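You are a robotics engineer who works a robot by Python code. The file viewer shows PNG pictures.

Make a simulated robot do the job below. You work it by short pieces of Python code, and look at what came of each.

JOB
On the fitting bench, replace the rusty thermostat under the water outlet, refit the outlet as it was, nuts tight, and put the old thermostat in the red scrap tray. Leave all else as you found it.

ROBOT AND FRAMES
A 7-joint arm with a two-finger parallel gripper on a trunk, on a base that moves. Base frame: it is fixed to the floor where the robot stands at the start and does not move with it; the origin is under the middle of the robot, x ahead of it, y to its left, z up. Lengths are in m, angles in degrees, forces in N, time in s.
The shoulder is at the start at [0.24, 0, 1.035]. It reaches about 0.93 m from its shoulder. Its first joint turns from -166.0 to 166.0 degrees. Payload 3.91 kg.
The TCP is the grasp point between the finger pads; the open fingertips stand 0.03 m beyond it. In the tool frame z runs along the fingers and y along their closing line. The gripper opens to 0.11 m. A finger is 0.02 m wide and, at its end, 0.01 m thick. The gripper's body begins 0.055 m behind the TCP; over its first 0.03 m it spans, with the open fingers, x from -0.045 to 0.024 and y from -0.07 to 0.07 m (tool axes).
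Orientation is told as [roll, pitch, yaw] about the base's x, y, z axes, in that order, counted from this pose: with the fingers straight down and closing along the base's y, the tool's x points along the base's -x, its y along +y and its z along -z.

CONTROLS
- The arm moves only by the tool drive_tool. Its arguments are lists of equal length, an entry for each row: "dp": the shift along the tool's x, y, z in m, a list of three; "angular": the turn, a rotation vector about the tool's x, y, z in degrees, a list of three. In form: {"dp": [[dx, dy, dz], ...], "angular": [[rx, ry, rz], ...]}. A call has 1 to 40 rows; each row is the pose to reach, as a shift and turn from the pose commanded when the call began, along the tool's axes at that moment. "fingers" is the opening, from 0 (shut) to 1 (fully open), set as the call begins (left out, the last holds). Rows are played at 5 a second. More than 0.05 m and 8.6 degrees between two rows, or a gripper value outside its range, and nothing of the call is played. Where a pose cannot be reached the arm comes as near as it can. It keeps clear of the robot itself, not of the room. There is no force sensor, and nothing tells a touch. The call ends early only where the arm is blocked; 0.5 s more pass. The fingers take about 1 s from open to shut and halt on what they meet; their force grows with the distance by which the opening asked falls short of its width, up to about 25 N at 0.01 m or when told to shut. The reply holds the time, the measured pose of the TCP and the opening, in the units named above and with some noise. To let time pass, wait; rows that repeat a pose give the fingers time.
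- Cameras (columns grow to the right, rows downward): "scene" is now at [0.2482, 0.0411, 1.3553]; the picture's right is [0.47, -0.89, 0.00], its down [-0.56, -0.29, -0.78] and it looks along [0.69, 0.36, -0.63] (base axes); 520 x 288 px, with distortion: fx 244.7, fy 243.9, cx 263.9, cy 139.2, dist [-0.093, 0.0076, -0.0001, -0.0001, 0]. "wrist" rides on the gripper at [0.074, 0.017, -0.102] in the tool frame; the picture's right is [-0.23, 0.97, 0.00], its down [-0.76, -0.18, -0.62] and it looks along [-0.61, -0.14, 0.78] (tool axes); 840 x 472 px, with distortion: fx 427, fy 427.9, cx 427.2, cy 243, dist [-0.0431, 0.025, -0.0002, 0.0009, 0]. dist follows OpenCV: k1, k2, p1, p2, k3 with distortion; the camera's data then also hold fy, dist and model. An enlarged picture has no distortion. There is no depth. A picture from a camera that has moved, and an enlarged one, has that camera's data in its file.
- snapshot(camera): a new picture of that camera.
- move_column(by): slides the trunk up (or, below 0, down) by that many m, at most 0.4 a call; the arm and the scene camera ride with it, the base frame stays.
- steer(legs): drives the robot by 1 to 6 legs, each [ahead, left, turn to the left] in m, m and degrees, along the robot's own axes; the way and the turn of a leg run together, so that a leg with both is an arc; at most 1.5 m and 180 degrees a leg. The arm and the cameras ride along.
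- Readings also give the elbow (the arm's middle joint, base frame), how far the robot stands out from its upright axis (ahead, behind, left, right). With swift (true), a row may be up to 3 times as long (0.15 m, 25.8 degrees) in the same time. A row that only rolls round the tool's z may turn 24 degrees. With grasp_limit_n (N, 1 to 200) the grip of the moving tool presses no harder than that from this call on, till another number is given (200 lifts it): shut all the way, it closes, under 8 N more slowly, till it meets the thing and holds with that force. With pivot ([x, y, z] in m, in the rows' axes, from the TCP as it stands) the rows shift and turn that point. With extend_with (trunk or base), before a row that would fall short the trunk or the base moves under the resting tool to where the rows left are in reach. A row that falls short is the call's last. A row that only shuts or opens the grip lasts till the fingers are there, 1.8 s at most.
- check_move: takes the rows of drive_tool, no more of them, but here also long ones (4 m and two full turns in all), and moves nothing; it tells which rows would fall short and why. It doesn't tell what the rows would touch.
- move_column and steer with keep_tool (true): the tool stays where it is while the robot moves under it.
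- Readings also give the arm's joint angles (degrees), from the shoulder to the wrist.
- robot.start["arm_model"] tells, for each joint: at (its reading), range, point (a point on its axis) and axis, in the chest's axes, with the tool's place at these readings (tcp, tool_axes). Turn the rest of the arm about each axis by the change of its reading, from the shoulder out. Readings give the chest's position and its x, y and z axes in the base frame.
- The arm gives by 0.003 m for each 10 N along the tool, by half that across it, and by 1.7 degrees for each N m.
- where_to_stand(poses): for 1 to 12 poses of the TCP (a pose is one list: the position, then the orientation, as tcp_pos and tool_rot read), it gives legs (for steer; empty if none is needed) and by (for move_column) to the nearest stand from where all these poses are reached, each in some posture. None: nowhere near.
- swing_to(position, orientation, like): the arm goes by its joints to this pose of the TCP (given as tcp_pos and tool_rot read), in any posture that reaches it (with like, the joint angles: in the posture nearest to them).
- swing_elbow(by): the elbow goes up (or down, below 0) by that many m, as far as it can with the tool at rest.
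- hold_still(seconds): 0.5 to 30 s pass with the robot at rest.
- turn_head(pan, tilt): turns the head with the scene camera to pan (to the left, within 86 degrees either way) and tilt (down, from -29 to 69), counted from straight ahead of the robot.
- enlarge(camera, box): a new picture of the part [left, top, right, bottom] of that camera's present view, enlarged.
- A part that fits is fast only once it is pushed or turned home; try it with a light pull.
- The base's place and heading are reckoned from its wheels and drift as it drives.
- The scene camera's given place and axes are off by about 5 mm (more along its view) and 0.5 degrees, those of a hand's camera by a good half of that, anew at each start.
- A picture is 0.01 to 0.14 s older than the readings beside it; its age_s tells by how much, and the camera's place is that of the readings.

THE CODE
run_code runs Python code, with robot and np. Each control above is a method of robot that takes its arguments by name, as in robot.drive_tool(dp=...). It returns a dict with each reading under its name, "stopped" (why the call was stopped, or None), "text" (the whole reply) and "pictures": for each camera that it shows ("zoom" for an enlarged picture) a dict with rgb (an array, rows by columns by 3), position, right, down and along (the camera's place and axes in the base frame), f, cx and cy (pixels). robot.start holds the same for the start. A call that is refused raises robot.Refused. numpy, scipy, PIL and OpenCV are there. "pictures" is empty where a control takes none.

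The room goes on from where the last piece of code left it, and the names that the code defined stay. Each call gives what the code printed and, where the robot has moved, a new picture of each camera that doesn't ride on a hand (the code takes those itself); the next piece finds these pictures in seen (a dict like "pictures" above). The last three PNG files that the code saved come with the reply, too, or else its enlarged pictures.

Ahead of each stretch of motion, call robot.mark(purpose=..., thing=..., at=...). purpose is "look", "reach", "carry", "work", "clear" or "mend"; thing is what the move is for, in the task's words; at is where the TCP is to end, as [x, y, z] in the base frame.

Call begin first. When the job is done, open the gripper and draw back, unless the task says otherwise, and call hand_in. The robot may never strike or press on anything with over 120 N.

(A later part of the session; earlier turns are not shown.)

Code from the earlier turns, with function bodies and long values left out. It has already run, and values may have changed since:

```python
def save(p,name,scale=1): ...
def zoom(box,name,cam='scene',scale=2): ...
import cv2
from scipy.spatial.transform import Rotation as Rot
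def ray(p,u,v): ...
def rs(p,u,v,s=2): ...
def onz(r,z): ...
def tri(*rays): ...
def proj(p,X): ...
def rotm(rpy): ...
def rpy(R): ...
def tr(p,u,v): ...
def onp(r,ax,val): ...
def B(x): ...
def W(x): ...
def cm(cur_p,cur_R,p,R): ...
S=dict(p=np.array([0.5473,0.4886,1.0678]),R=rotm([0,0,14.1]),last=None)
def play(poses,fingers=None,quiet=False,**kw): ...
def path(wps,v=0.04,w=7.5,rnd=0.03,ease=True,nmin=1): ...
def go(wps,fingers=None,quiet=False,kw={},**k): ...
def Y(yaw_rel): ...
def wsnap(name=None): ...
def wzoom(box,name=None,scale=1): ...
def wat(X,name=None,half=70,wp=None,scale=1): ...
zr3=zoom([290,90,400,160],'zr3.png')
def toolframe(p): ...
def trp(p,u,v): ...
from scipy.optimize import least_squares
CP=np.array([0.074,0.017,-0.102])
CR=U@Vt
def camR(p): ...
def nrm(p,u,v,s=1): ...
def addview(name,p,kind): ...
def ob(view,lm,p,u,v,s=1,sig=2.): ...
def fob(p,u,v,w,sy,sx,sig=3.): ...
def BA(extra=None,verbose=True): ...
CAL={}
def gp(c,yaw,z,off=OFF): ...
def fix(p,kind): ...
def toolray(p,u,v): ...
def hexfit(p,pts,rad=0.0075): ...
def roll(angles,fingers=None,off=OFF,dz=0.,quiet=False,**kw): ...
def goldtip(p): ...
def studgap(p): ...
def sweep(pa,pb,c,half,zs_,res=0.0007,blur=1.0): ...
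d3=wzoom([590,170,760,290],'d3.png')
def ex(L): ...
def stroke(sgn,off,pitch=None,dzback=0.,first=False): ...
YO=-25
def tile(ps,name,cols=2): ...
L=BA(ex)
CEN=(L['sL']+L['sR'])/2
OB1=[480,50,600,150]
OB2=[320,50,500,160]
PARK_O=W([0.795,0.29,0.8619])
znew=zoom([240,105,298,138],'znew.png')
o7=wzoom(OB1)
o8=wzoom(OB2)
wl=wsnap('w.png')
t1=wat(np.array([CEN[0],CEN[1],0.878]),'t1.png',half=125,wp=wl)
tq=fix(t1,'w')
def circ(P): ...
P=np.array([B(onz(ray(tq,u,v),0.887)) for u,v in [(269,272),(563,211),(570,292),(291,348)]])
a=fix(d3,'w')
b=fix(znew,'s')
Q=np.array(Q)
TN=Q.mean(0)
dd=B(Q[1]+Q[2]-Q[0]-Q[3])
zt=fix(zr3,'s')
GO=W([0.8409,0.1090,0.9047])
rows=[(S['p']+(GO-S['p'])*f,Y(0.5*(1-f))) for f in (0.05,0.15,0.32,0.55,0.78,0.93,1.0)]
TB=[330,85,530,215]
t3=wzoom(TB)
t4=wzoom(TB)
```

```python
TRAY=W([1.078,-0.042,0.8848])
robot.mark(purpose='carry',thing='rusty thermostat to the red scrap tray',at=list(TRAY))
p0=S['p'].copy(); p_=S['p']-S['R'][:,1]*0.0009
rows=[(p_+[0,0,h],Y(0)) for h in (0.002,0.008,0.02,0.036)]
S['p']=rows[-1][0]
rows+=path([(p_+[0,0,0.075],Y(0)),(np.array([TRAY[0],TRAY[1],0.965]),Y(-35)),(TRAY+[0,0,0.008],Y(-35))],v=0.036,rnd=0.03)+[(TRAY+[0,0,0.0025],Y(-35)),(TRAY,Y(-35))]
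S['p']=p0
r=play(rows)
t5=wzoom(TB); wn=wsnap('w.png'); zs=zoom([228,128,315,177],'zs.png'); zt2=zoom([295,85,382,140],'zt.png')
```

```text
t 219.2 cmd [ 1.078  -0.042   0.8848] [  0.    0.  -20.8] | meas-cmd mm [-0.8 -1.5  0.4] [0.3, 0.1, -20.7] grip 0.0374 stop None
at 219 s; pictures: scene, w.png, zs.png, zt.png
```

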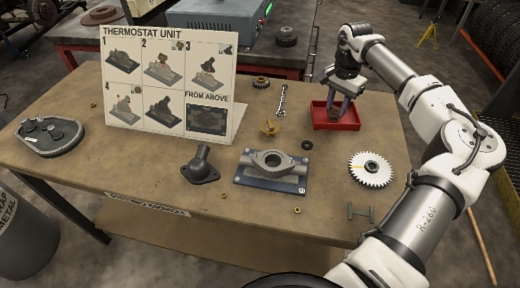

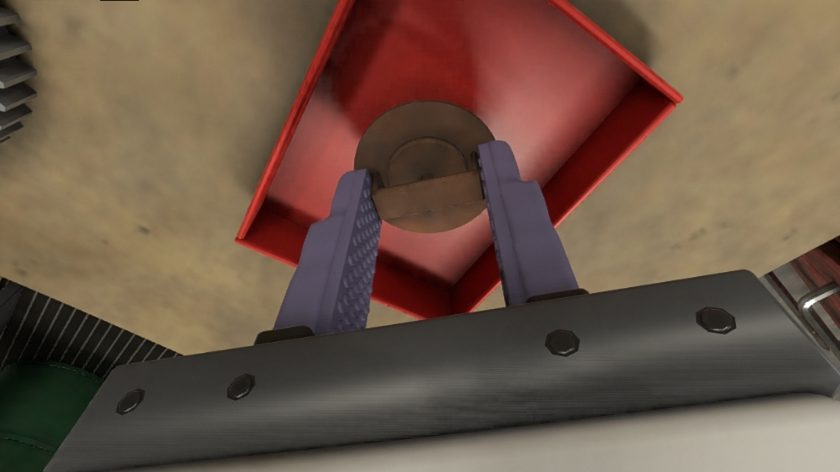

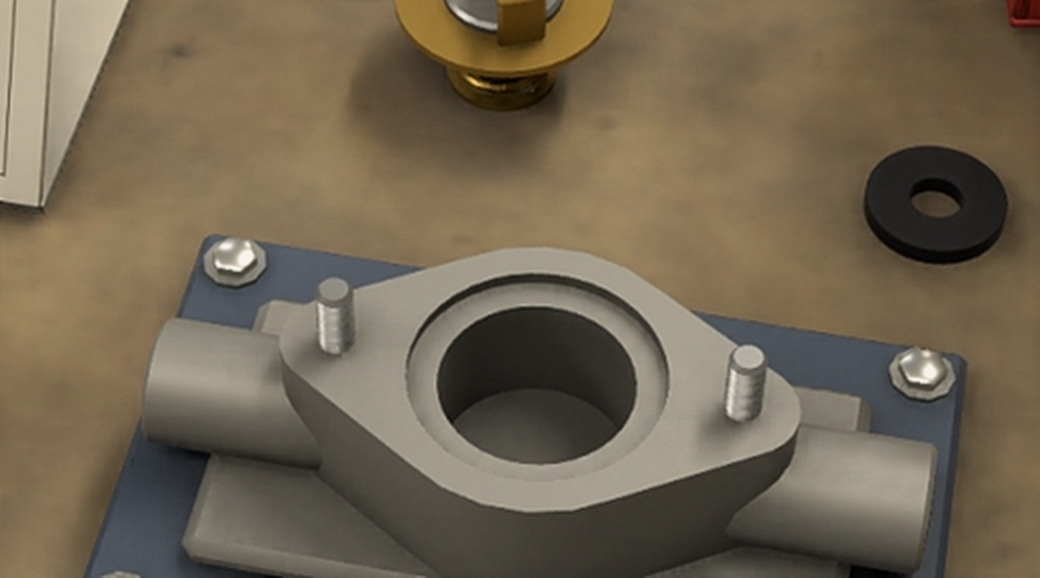

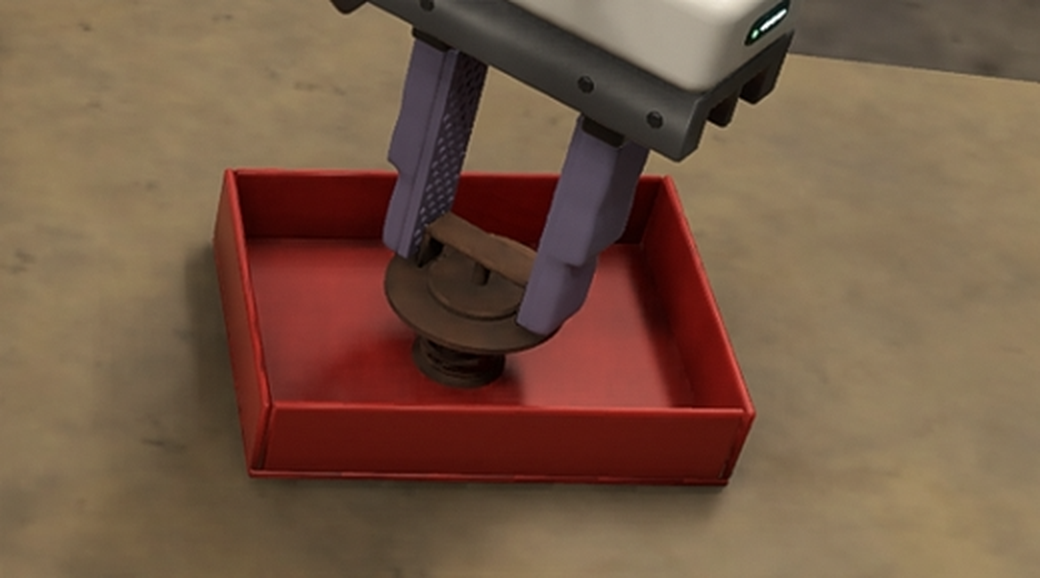

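```python
sc=robot.snapshot(camera='scene')['pictures']['scene']
zk=zoom([185,25,275,150],'zk.png'); zk2=zoom([95,20,245,145],'zk2.png')
zh=zoom([315,50,385,110],'zh.png')
```

```text
at 219 s; pictures: zk.png, zk2.png, zh.png
```

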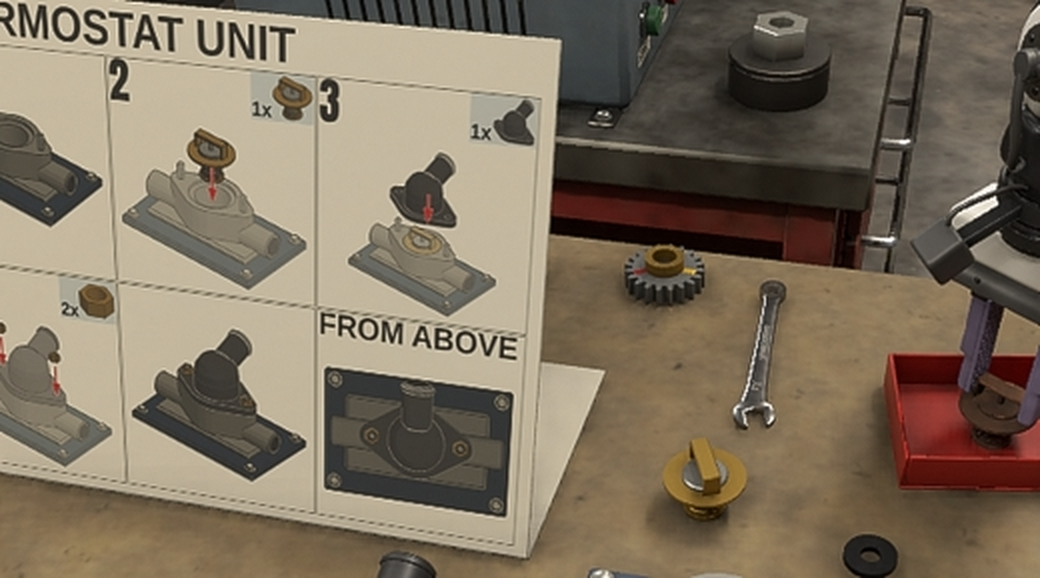

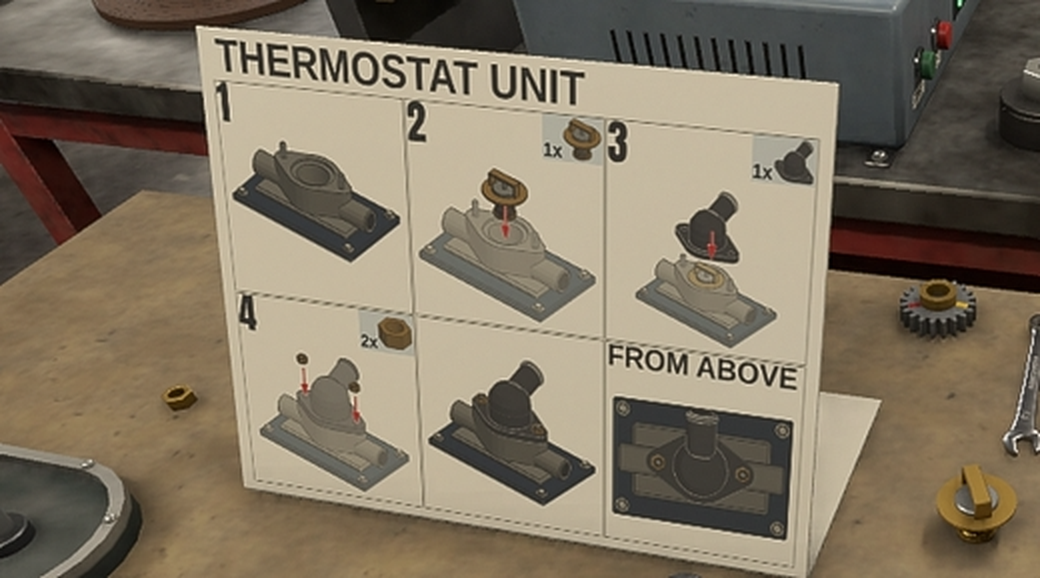

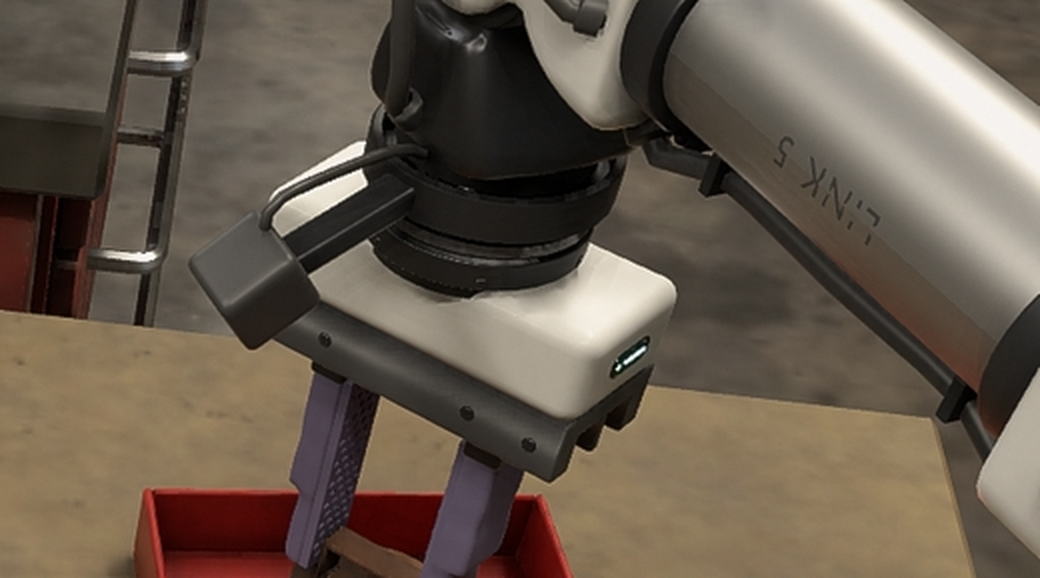

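```python
k=fix(zk2,'s')
BR=B(onz(rs(k,808,577),0.821));BL=B(onz(rs(k,246,486),0.821));print(BR,BL)
e=(BL-BR)/np.linalg.norm(BL-BR)
def hitplane(r,p,nv):
    o,d=B(r[0]),B(r[1]); return o+d*((p-o)@nv)/(d@nv)
TR=hitplane(rs(k,837,83),BR,e);TL=hitplane(rs(k,197,27),BL,e);print(TR,TL)
# camera housing: a box behind the lens; compare its outline with the picture
cp=CP+CR@CAL['dw'][:3]
box=np.array([cp+CR@np.array([a,b,c]) for a in(-.017,.017) for b in(-.016,.016) for c in(-.032,0.0)])
pt_,Rt_=np.array(S['last']['tcp_pos']),rotm(S['last']['tool_rot'])
print(np.round(proj(fix(zh,'s'),pt_+box@Rt_.T)*2))
up=(TL-BL)/np.linalg.norm(TL-BL);nv=np.cross(up,e);nv*=np.sign(-nv[0])
for yaw in (-66,):
  for z in (0.8815,0.90,0.93,0.96):
    X=np.array([B(x) for x in np.array([TN[0],TN[1],z])+box@Y(yaw).T])
    dpl=(X-BR)@nv; de=(X-BR)@e
    print(yaw,z,'plane dist',np.round(dpl,3),'past edge',np.round(de,3))
```

```text
[0.9078 0.2429 0.821 ] [0.909  0.6686 0.821 ]
[1.0544 0.2425 1.0856] [1.0597 0.6681 1.0835]
[[222. 332.]
 [264. 389.]
 [310. 239.]
 [349. 300.]
 [142. 270.]
 [186. 327.]
 [227. 179.]
 [268. 241.]]
-66 0.8815 plane dist [0.064 0.048 0.07  0.054 0.035 0.019 0.041 0.025] past edge [ 0.004 -0.016 -0.02  -0.04   0.011 -0.009 -0.014 -0.034]
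-66 0.9 plane dist [0.073 0.057 0.079 0.063 0.044 0.028 0.05  0.034] past edge [ 0.004 -0.016 -0.02  -0.04   0.011 -0.009 -0.014 -0.034]
-66 0.93 plane dist [0.088 0.072 0.094 0.078 0.059 0.043 0.065 0.049] past edge [ 0.004 -0.016 -0.02  -0.04   0.011 -0.009 -0.014 -0.034]
-66 0.96 plane dist [0.103 0.087 0.109 0.093 0.074 0.058 0.08  0.064] past edge [ 0.004 -0.016 -0.02  -0.04   0.011 -0.009 -0.014 -0.034]
at 219 s; pictures: none, as the robot has not moved
```

```python
robot.mark(purpose='clear',thing='rusty thermostat',at=list(TRAY+[0,0,0.04]))
r=play([(S['p'],S['R'])],fingers=0.052/0.11)
t6=wzoom(TB)
robot.mark(purpose='reach',thing='new thermostat',at=[TN[0],TN[1],0.8814])
r=go([(TRAY+[0,0,0.048],Y(-35)),(np.array([TN[0],TN[1],0.93]),Y(-66)),(np.array([TN[0],TN[1],0.908]),Y(-66))],v=0.035,rnd=0.022)
wo=wsnap('w.png'); t7=wat(np.array([TN[0],TN[1],0.853]),half=110,wp=wo); tile([t5,t6],'t1.png'); save(t7,'t7.png')
```

```text
t 220.1 cmd [ 1.078  -0.042   0.8848] [  0.    0.  -20.8] | meas-cmd mm [-2.6 -0.5 -1.5] [0.2, 0.0, -20.7] grip 0.0527 stop None
t 222.4 cmd [0.9748 0.1419 0.908 ] [  0.    0.  -51.8] | meas-cmd mm [-0.6  0.7 -0.2] [0.0, 0.2, -51.6] grip 0.0527 stop None
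at 222 s; pictures: scene, w.png, t1.png, t7.png
```

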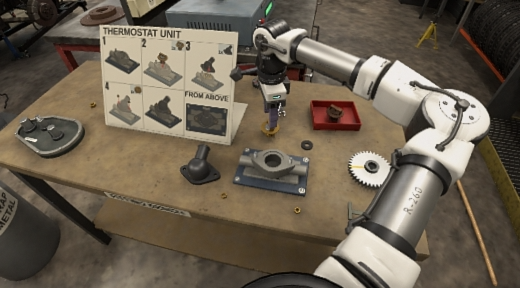

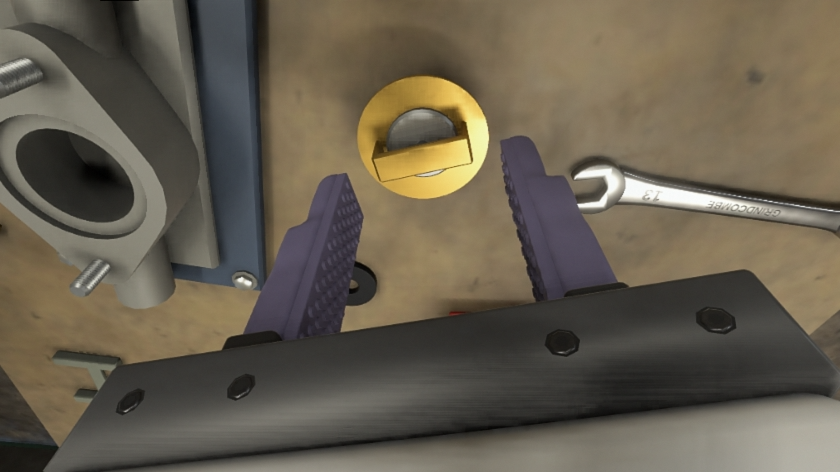

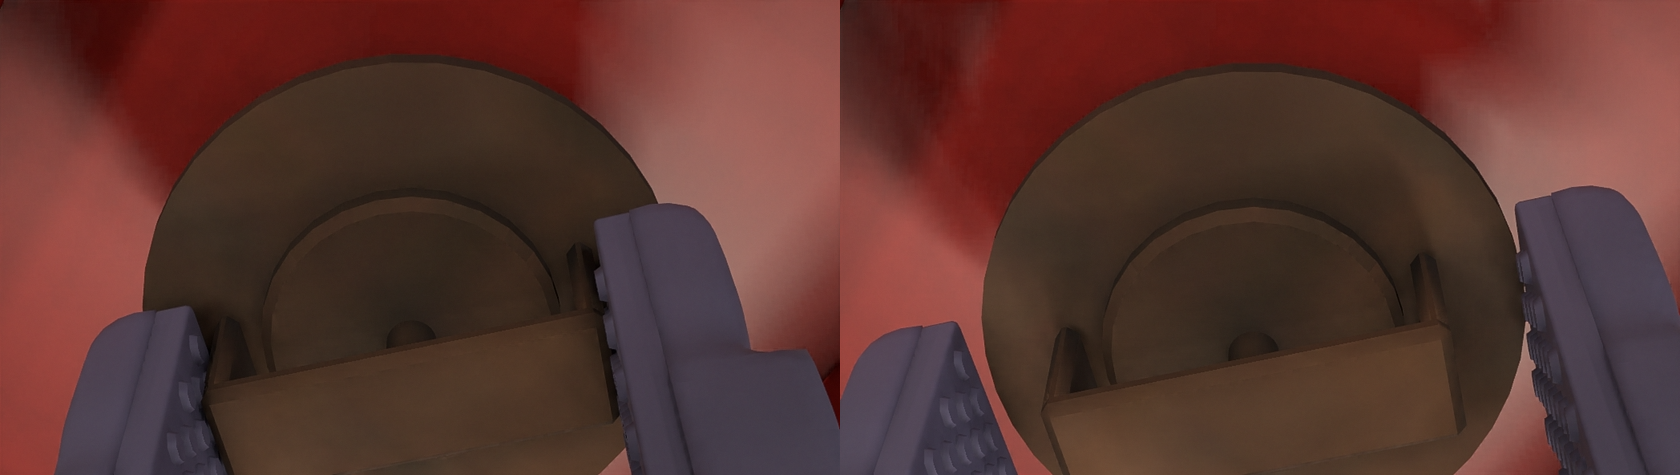

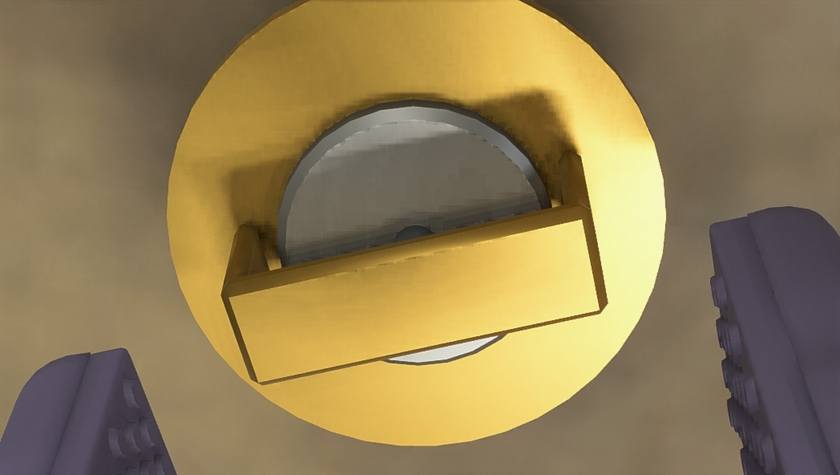

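```python
for zt_ in (0.0443,):
    P=np.array([onp(toolray(t7,u,v),2,zt_) for u,v in [(229,297),(582,220),(600,309),(258,382)]]);c=P.mean(0);dd=P[1]+P[2]-P[0]-P[3]
    print(c,np.linalg.norm(dd)/2,np.degrees(np.arctan2(dd[0],dd[1])))
for zt_ in (0.059,0.060,0.061):
    print(zt_,circ([onp(toolray(t7,u,v),2,zt_) for u,v in [(167,213),(666,212),(420,446),(240,382),(595,378),(235,42),(610,62)]]))
ang=np.degrees(np.arctan2(dd[0],dd[1]))
Rn=S['R']@Rot.from_euler('z',-ang,degrees=True).as_matrix()
GN=S['p']+S['R']@np.array([c[0],c[1],0]); GN[2]=0.8816
print(B(GN),rpy(Rn))
r=go([(GN,Rn)],v=0.012)
t8=wzoom(TB,'t8.png')
```

```text
[ 0.0006 -0.002   0.0443] 0.03630610405842617 0.5362576888075796
0.059 (array([ 0.0013, -0.0019]), np.float64(0.02719745220053321))
0.06 (array([ 0.0008, -0.002 ]), np.float64(0.027364582752863142))
0.061 (array([ 0.0004, -0.0021]), np.float64(0.02753171330519307))
[0.9727 0.1417 0.8816] [  0.       0.     -51.2637]
t 223.6 cmd [0.9727 0.1417 0.8816] [  0.    0.  -51.3] | meas-cmd mm [-0.5  1.8 -0.3] [-0.2, 0.3, -51.0] grip 0.0527 stop None
at 224 s; pictures: scene, t8.png
```

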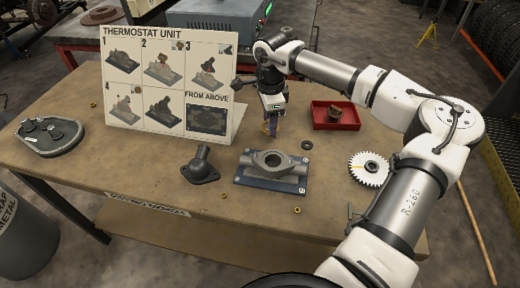

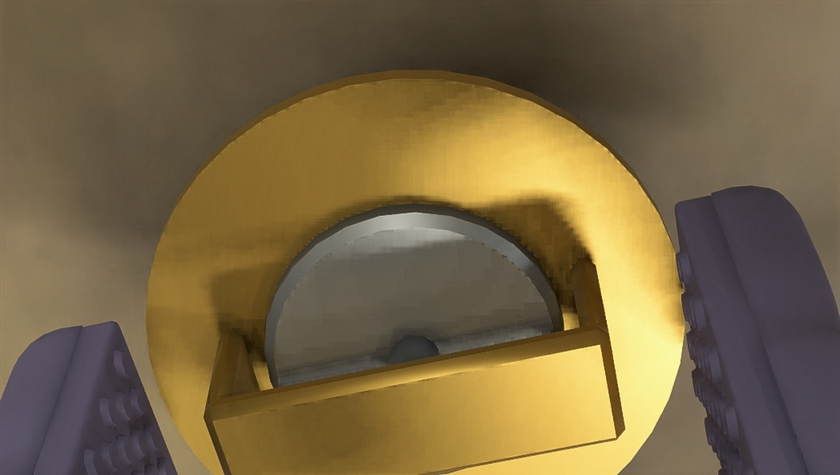

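```python
r=play([(S['p'],S['R'])],fingers=0)
t9=wzoom(TB)
assert 0.036<r['grip_width']<0.039
SEAT=W([0.8405,0.1082,0.9047])
robot.mark(purpose='carry',thing='new thermostat',at=list(SEAT))
rows=path([(S['p']+[0,0,0.074],Y(-56)),(SEAT+[0,0,0.052],Y(0)),(SEAT+[0,0,0.010],Y(0))],v=0.03,rnd=0.025)
print(np.round([B(a) for a,b in rows],3))
r=play(rows)
wp_=wsnap('w.png'); t10=wzoom(TB); sl_=wat(L['sL'],half=45,wp=wp_); sr_=wat(L['sR'],half=45,wp=wp_); tile([t9,t10,sl_,sr_],'t1.png'); zs=zoom([243,143,301,176],'zs.png')
```

```text
t 224.8 cmd [0.9727 0.1417 0.8816] [  0.    0.  -51.3] | meas-cmd mm [ 0.2  0.1 -0.4] [-0.2, 0.3, -51.0] grip 0.0373 stop None
[[0.973 0.142 0.897]
 [0.973 0.142 0.926]
 [0.966 0.14  0.95 ]
 [0.954 0.137 0.955]
 [0.937 0.133 0.956]
 [0.92  0.128 0.956]
 [0.904 0.124 0.956]
 [0.887 0.12  0.956]
 [0.87  0.116 0.956]
 [0.854 0.112 0.956]
 [0.842 0.108 0.946]
 [0.84  0.108 0.925]
 [0.84  0.108 0.915]]
t 227.8 cmd [0.8405 0.1082 0.9147] [ 0.   0.  14.2] | meas-cmd mm [-0.9  1.  -0.1] [0.0, 0.1, 14.4] grip 0.0373 stop None
at 228 s; pictures: scene, w.png, t1.png, zs.png
```

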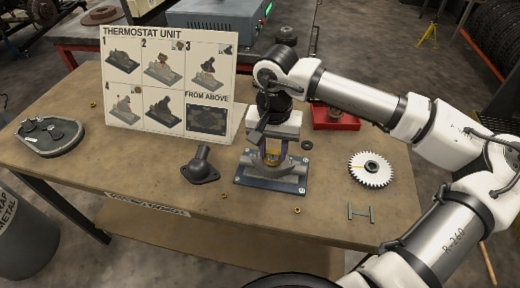

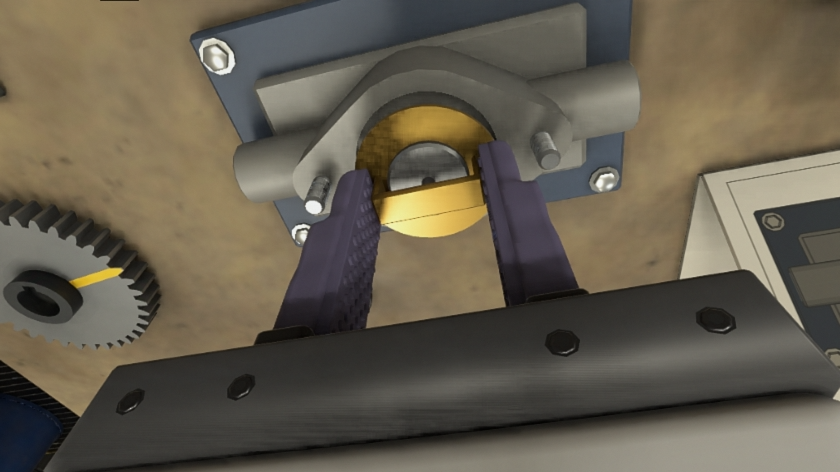

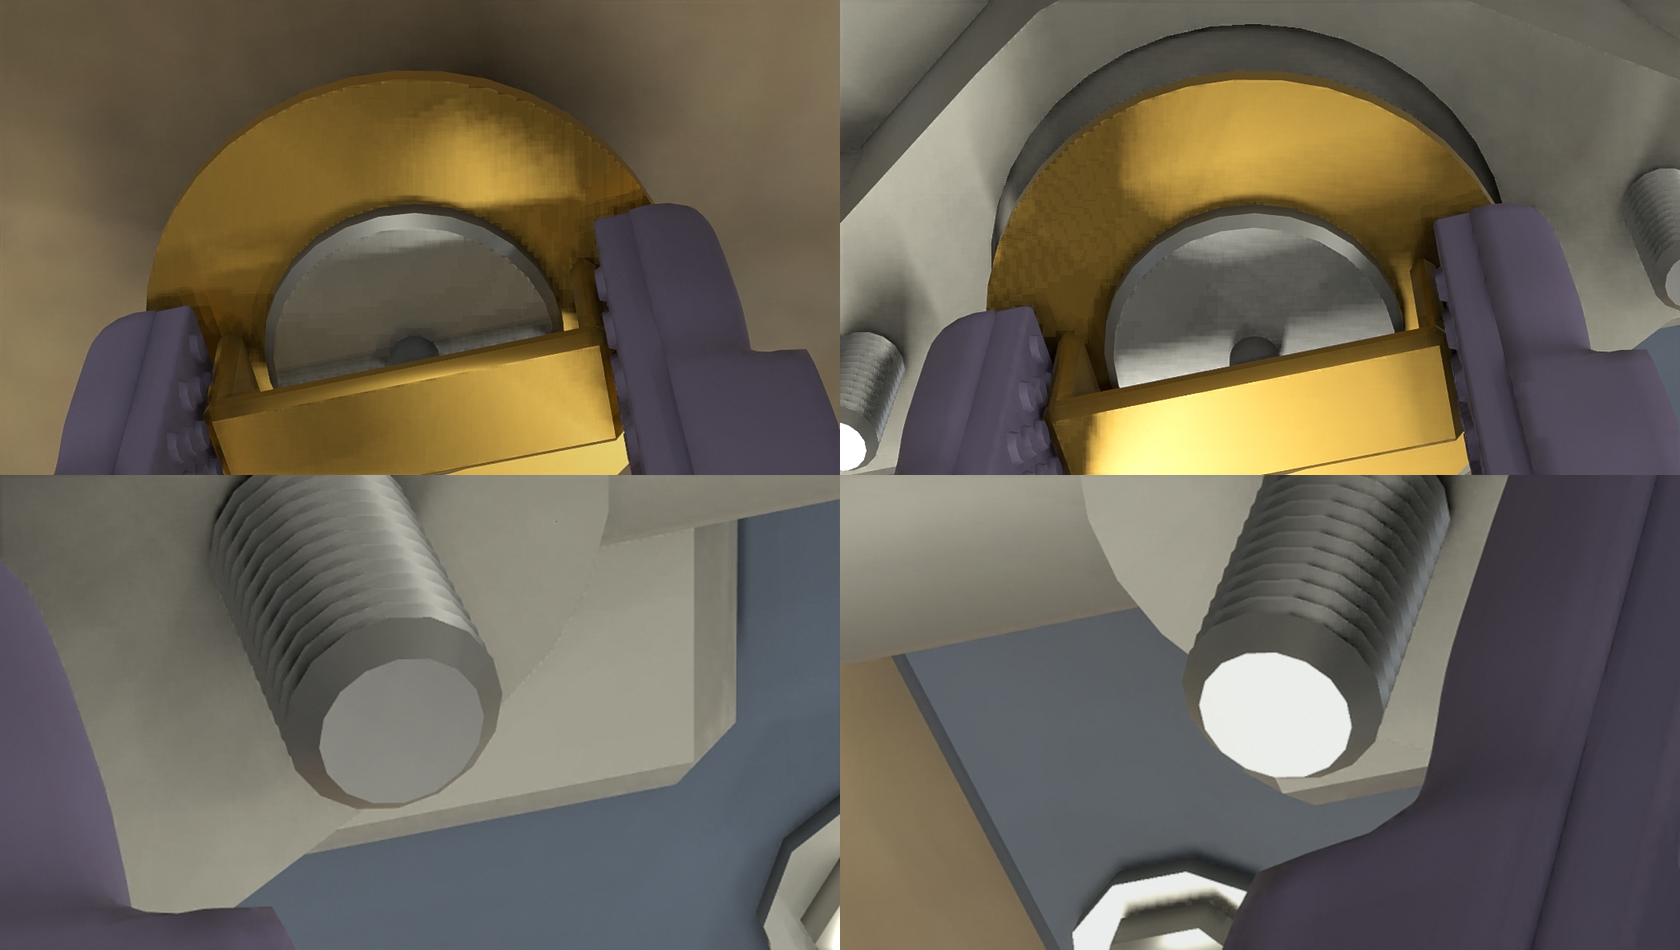

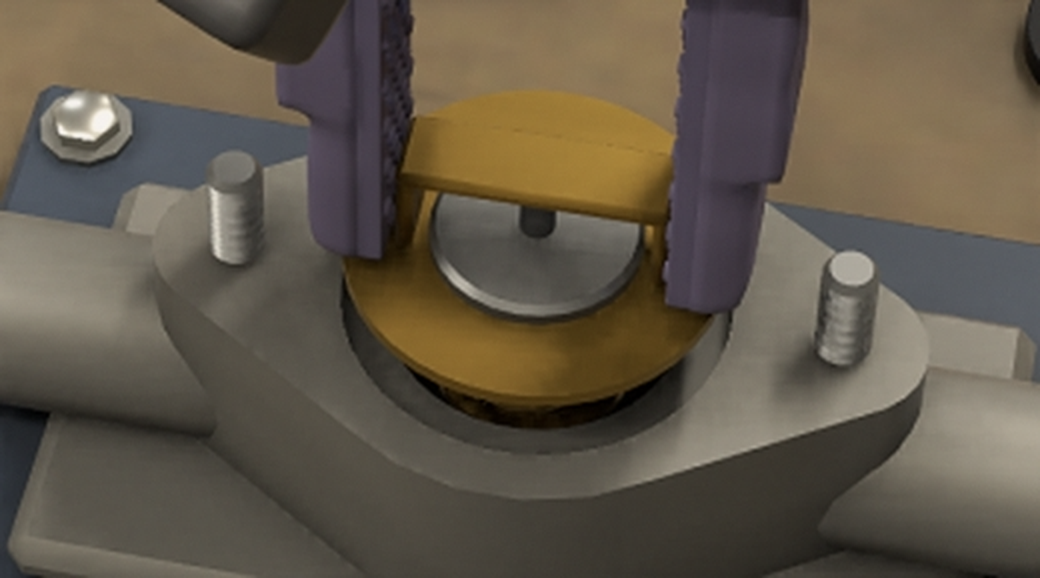

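```python
def pair(pa,uva,pb,uvb,D):
    ra,rb=toolray(pa,*uva),toolray(pb,*uvb)
    z=least_squares(lambda z:np.linalg.norm(onp(ra,2,z[0])-onp(rb,2,z[0]))-D,[0.02],x_scale=1e-3,xtol=1e-12,ftol=1e-14,gtol=1e-14).x[0]
    A,Bq=onp(ra,2,z),onp(rb,2,z);return A,Bq,(A+Bq)/2,np.degrees(np.arctan2((A-Bq)[0],(A-Bq)[1]))
DS=np.linalg.norm(L['sL']-L['sR']);print(DS)
print(pair(sl_,(402,731-475),sr_,(1275.5-840,715-475),DS))
a=t10['rgb'].astype(float);gold=(a[...,0]-a[...,2])/(a[...,0]+1)>0.42
pts=[(u,np.argmax(gold[:,u])-0.5) for u in range(160,640,8)]
g=cv2.GaussianBlur(a.mean(2),(0,0),0.8);rim=[]
for u,v in pts[4:-2]:
    v=int(v);lo=max(v-75,1);seg=g[lo:v-6,u];k=np.argmin(np.diff(seg));rim.append((u,lo+k+0.5))
def cfit(p,pts,r=None,z=None):
    rr=[toolray(p,*q) for q in pts]
    def f(x):
        zz=x[2] if z is None else z; ra=r if z is None else x[2]
        return np.array([np.linalg.norm(onp(q,2,zz)[:2]-x[:2])-ra for q in rr])*1000
    s=least_squares(f,[0,0,0.03],x_scale=1e-3,loss='soft_l1',f_scale=0.1);return s.x,np.median(abs(s.fun))
print('disc',cfit(t10,pts,r=0.027),cfit(t10,pts,z=0.0355))
print('rim',cfit(t10,rim,r=0.0275),cfit(t10,rim,z=0.0437))
a=t3['rgb'].astype(float);g=cv2.GaussianBlur(a.mean(2),(0,0),0.8);rim0=[]
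for u in range(150,650,8):
    v0=int(np.interp(u,[150,200,260,330,400,470,540,600,650],[235,150,98,70,61,68,95,140,200]));lo=max(v0-20,1);k=np.argmin(np.diff(g[lo:v0+20,u]));rim0.append((u,lo+k+0.5))
print('rim at old grip',cfit(t3,rim0,r=0.0275),cfit(t3,rim0,z=0.0337))
```

```text
0.08603877211079672
(array([-0.0005,  0.0428,  0.0272]), array([-0.    , -0.0433,  0.0272]), array([-0.0003, -0.0003,  0.0272]), np.float64(-0.33918994012716885))
disc (array([-0.0019, -0.0002,  0.0374]), np.float64(0.03337534663595994)) (array([-0.0008,  0.    ,  0.0266]), np.float64(0.0332123241881168))
rim (array([-0.0006, -0.0004,  0.045 ]), np.float64(0.023742863521407365)) (array([ 0.0001, -0.0002,  0.0273]), np.float64(0.02352330600363141))
rim at old grip (array([-0.0007, -0.0013,  0.0361]), np.float64(0.037752830265396636)) (array([ 0.0006, -0.001 ,  0.027 ]), np.float64(0.0388213637748519))
at 228 s; pictures: none, as the robot has not moved
```

```python
def rel(d,n=2,**k):
    p=S['p']+S['R']@np.array(d); return play([(S['p']+(p-S['p'])*f,S['R']) for f in np.linspace(0,1,n+1)[1:]],**k)
r=rel([0.0013,-0.0002,0.0062],3)
t11=wzoom(TB); wp_=wsnap(); sl_=wat(L['sL'],half=45,wp=wp_); sr_=wat(L['sR'],half=45,wp=wp_); tile([t10,t11,sl_,sr_],'t1.png'); zs=zoom([243,143,301,176],'zs.png')
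```

```text
t 228.8 cmd [0.8392 0.108  0.9085] [ 0.   0.  14.2] | meas-cmd mm [-1.5 -0.1 -1. ] [-0.1, 0.1, 14.4] grip 0.0373 stop None
at 229 s; pictures: scene, t1.png, zs.png
```

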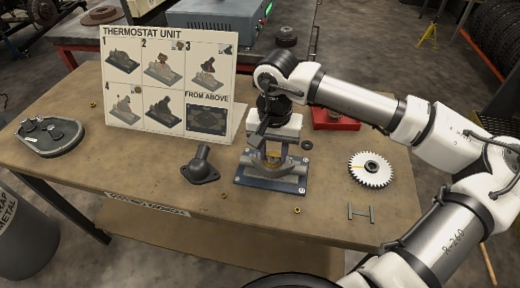

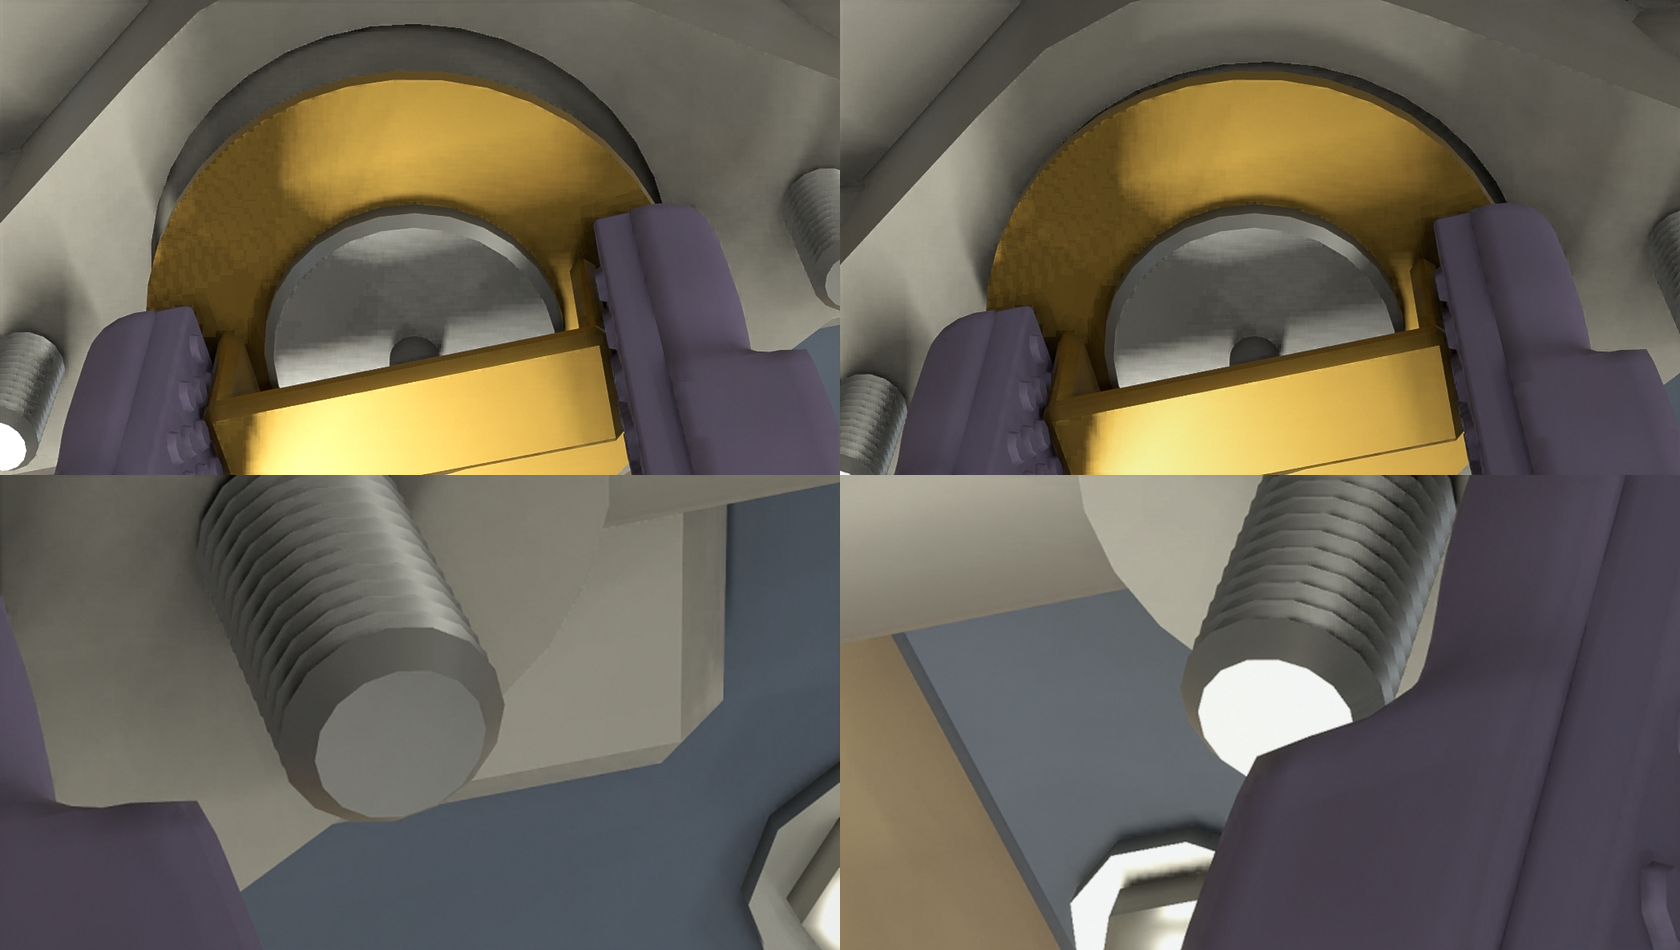

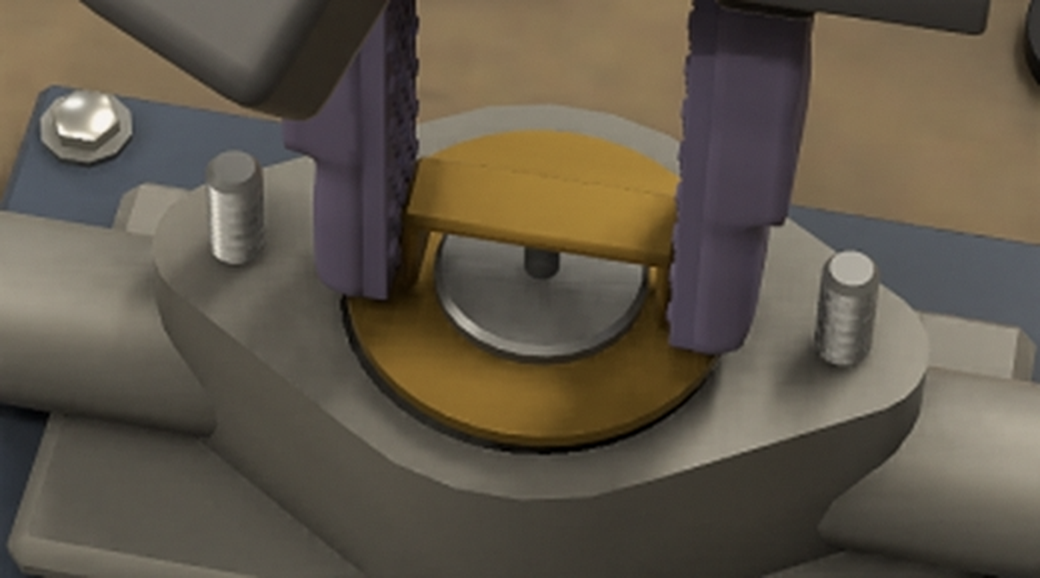

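```python
A,Bq,M,an=pair(sl_,(401,743-475),sr_,(1276-840,724-475),DS);print(M,an)
g=cv2.GaussianBlur(t11['rgb'].astype(float).mean(2),(0,0),0.8);rim=[]
for u,v in pts[14:-1]:
    v=int(v);lo=max(v-30,1);k=np.argmin(np.diff(g[lo:v-1,u]));rim.append((u,lo+k+0.5))
print(cfit(t11,rim,r=0.0275),cfit(t11,rim,z=M[2]+0.017))
```

```text
[-0.0016  0.0007  0.0203] -0.25435521956705986
(array([-0.002 ,  0.0007,  0.038 ]), np.float64(0.020937645813141198)) (array([-0.0016,  0.0007,  0.0274]), np.float64(0.020190066038715954))
at 229 s; pictures: none, as the robot has not moved
```

```python
robot.mark(purpose='work',thing='new thermostat into its seat',at=list(W([0.8393,0.1087,0.9042])))
p=S['p']+S['R']@np.array([-0.0001,0.0007,0])
r=play([(p+[0,0,-h],S['R']) for h in (0.0,0.0008,0.002,0.0032,0.0042)])
t12=wzoom(TB); tile([t11,t12,t3,t4],'t1.png'); zs=zoom([243,143,301,176],'zs.png')
```

```text
t 230.2 cmd [0.8393 0.1087 0.9043] [ 0.   0.  14.2] | meas-cmd mm [-0.2 -0.5 -1.2] [0.0, 0.1, 14.4] grip 0.0373 stop None
at 230 s; pictures: scene, t1.png, zs.png
```

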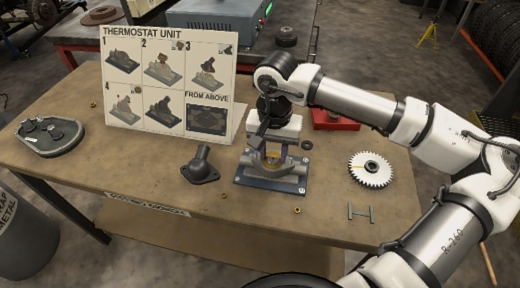

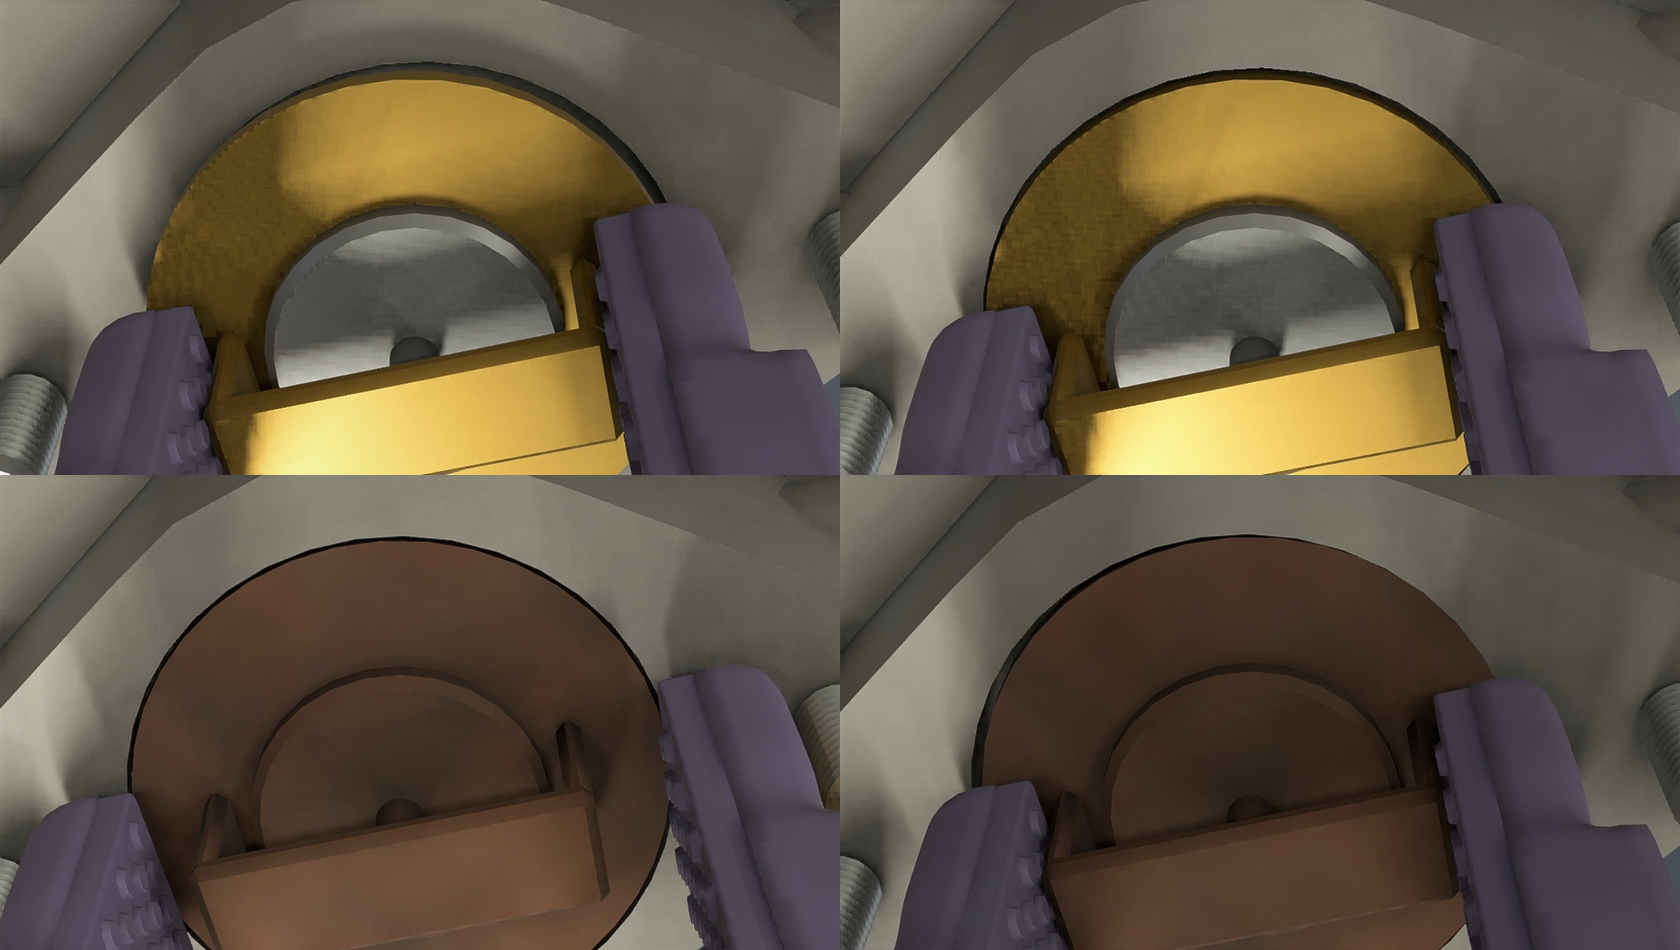

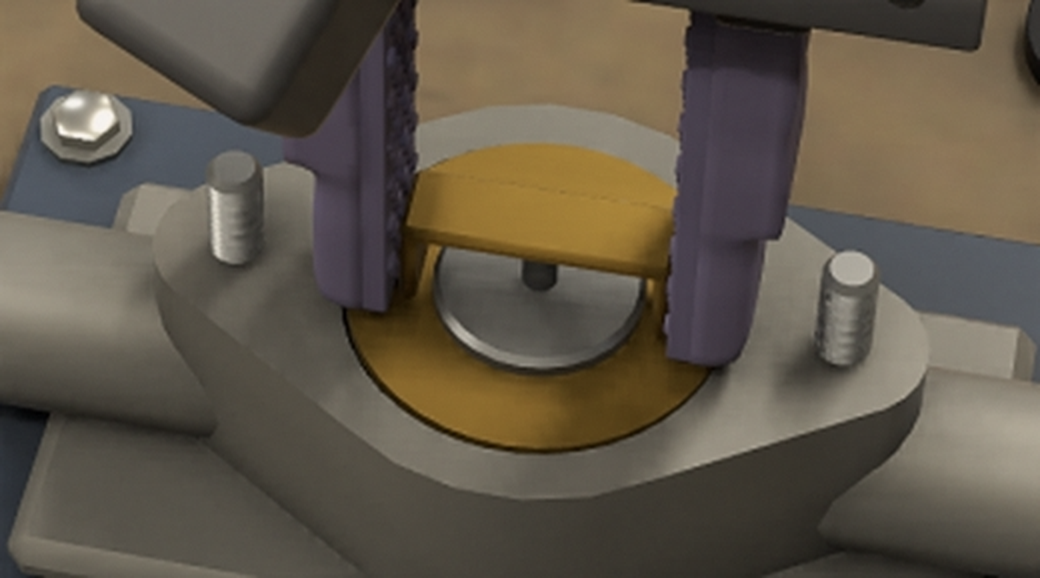

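```python
r=rel([0,0,0.0015],1)
t13=wzoom(TB)
robot.mark(purpose='clear',thing='new thermostat',at=list(S['p']+[0,0,0.045]))
r=play([(S['p'],S['R']),(S['p']+[0,0,0.006],S['R']),(S['p']+[0,0,0.02],S['R']),(S['p']+[0,0,0.036],S['R']),(S['p']+[0,0,0.045],S['R'])],fingers=0.049/0.11)
t14=wat(np.array([CEN[0],CEN[1],0.878]),half=125); tile([t12,t13,t1,t14],'t1.png'); zs=zoom([228,128,315,177],'zs.png')
```

```text
t 230.7 cmd [0.8393 0.1087 0.9028] [ 0.   0.  14.2] | meas-cmd mm [-0.5 -0.3  0.4] [-0.1, 0.1, 14.4] grip 0.0373 stop None
t 232.6 cmd [0.8393 0.1087 0.9478] [ 0.   0.  14.2] | meas-cmd mm [-3.   0.4 -0.7] [-0.1, 0.1, 14.4] grip 0.0484 stop None
at 233 s; pictures: scene, t1.png, zs.png
```

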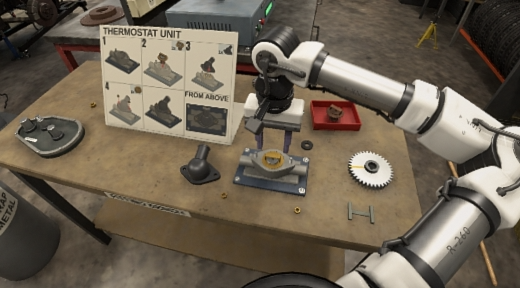

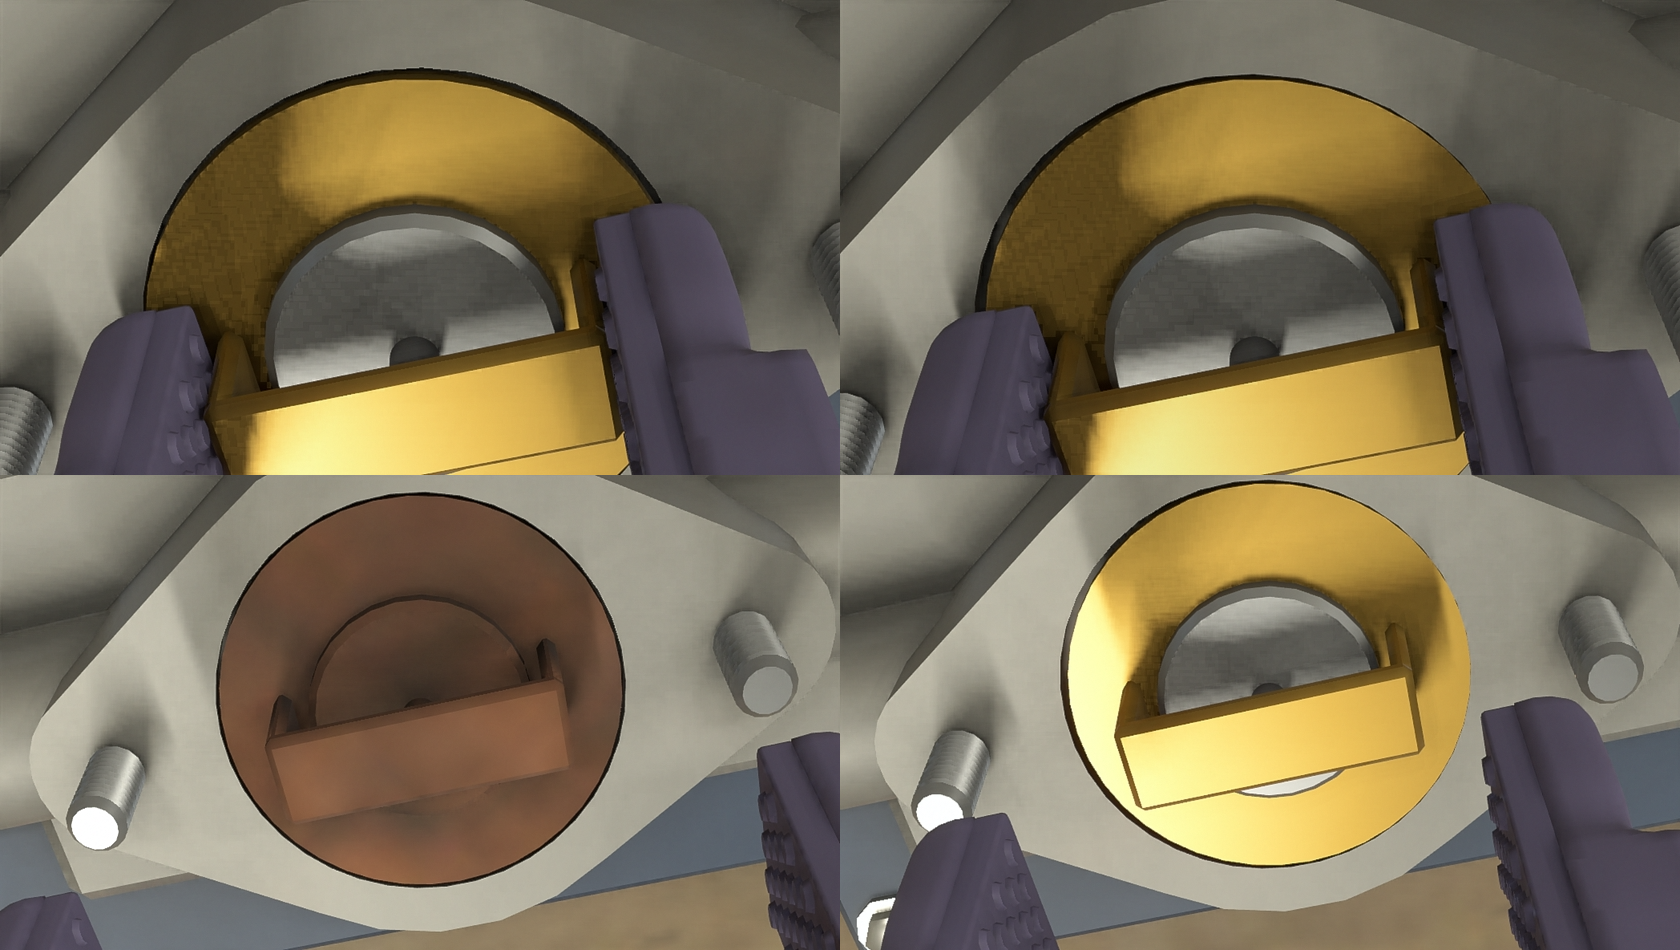

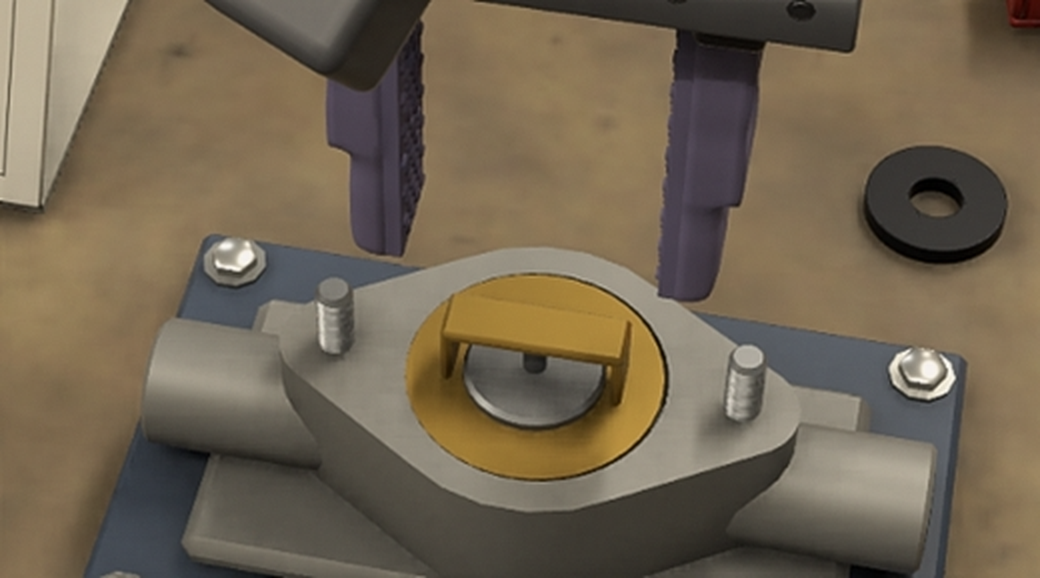

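```python
znewseat=zs
robot.mark(purpose='reach',thing='water outlet',at=list(PARK_O))
r=go([(np.array([PARK_O[0],PARK_O[1],0.948]),Y(YO)),(PARK_O,Y(YO))],fingers=0.071/0.11,v=0.033,rnd=0.03)
o9=wzoom(OB1);o10=wzoom(OB2); tile([o7,o8,o9,o10],'t1.png')
```

```text
t 235.0 cmd [0.795  0.29   0.8619] [  0.    0.  -10.8] | meas-cmd mm [ 0.3 -1.9 -1. ] [0.0, 0.2, -10.5] grip 0.0704 stop None
at 235 s; pictures: scene, t1.png
```

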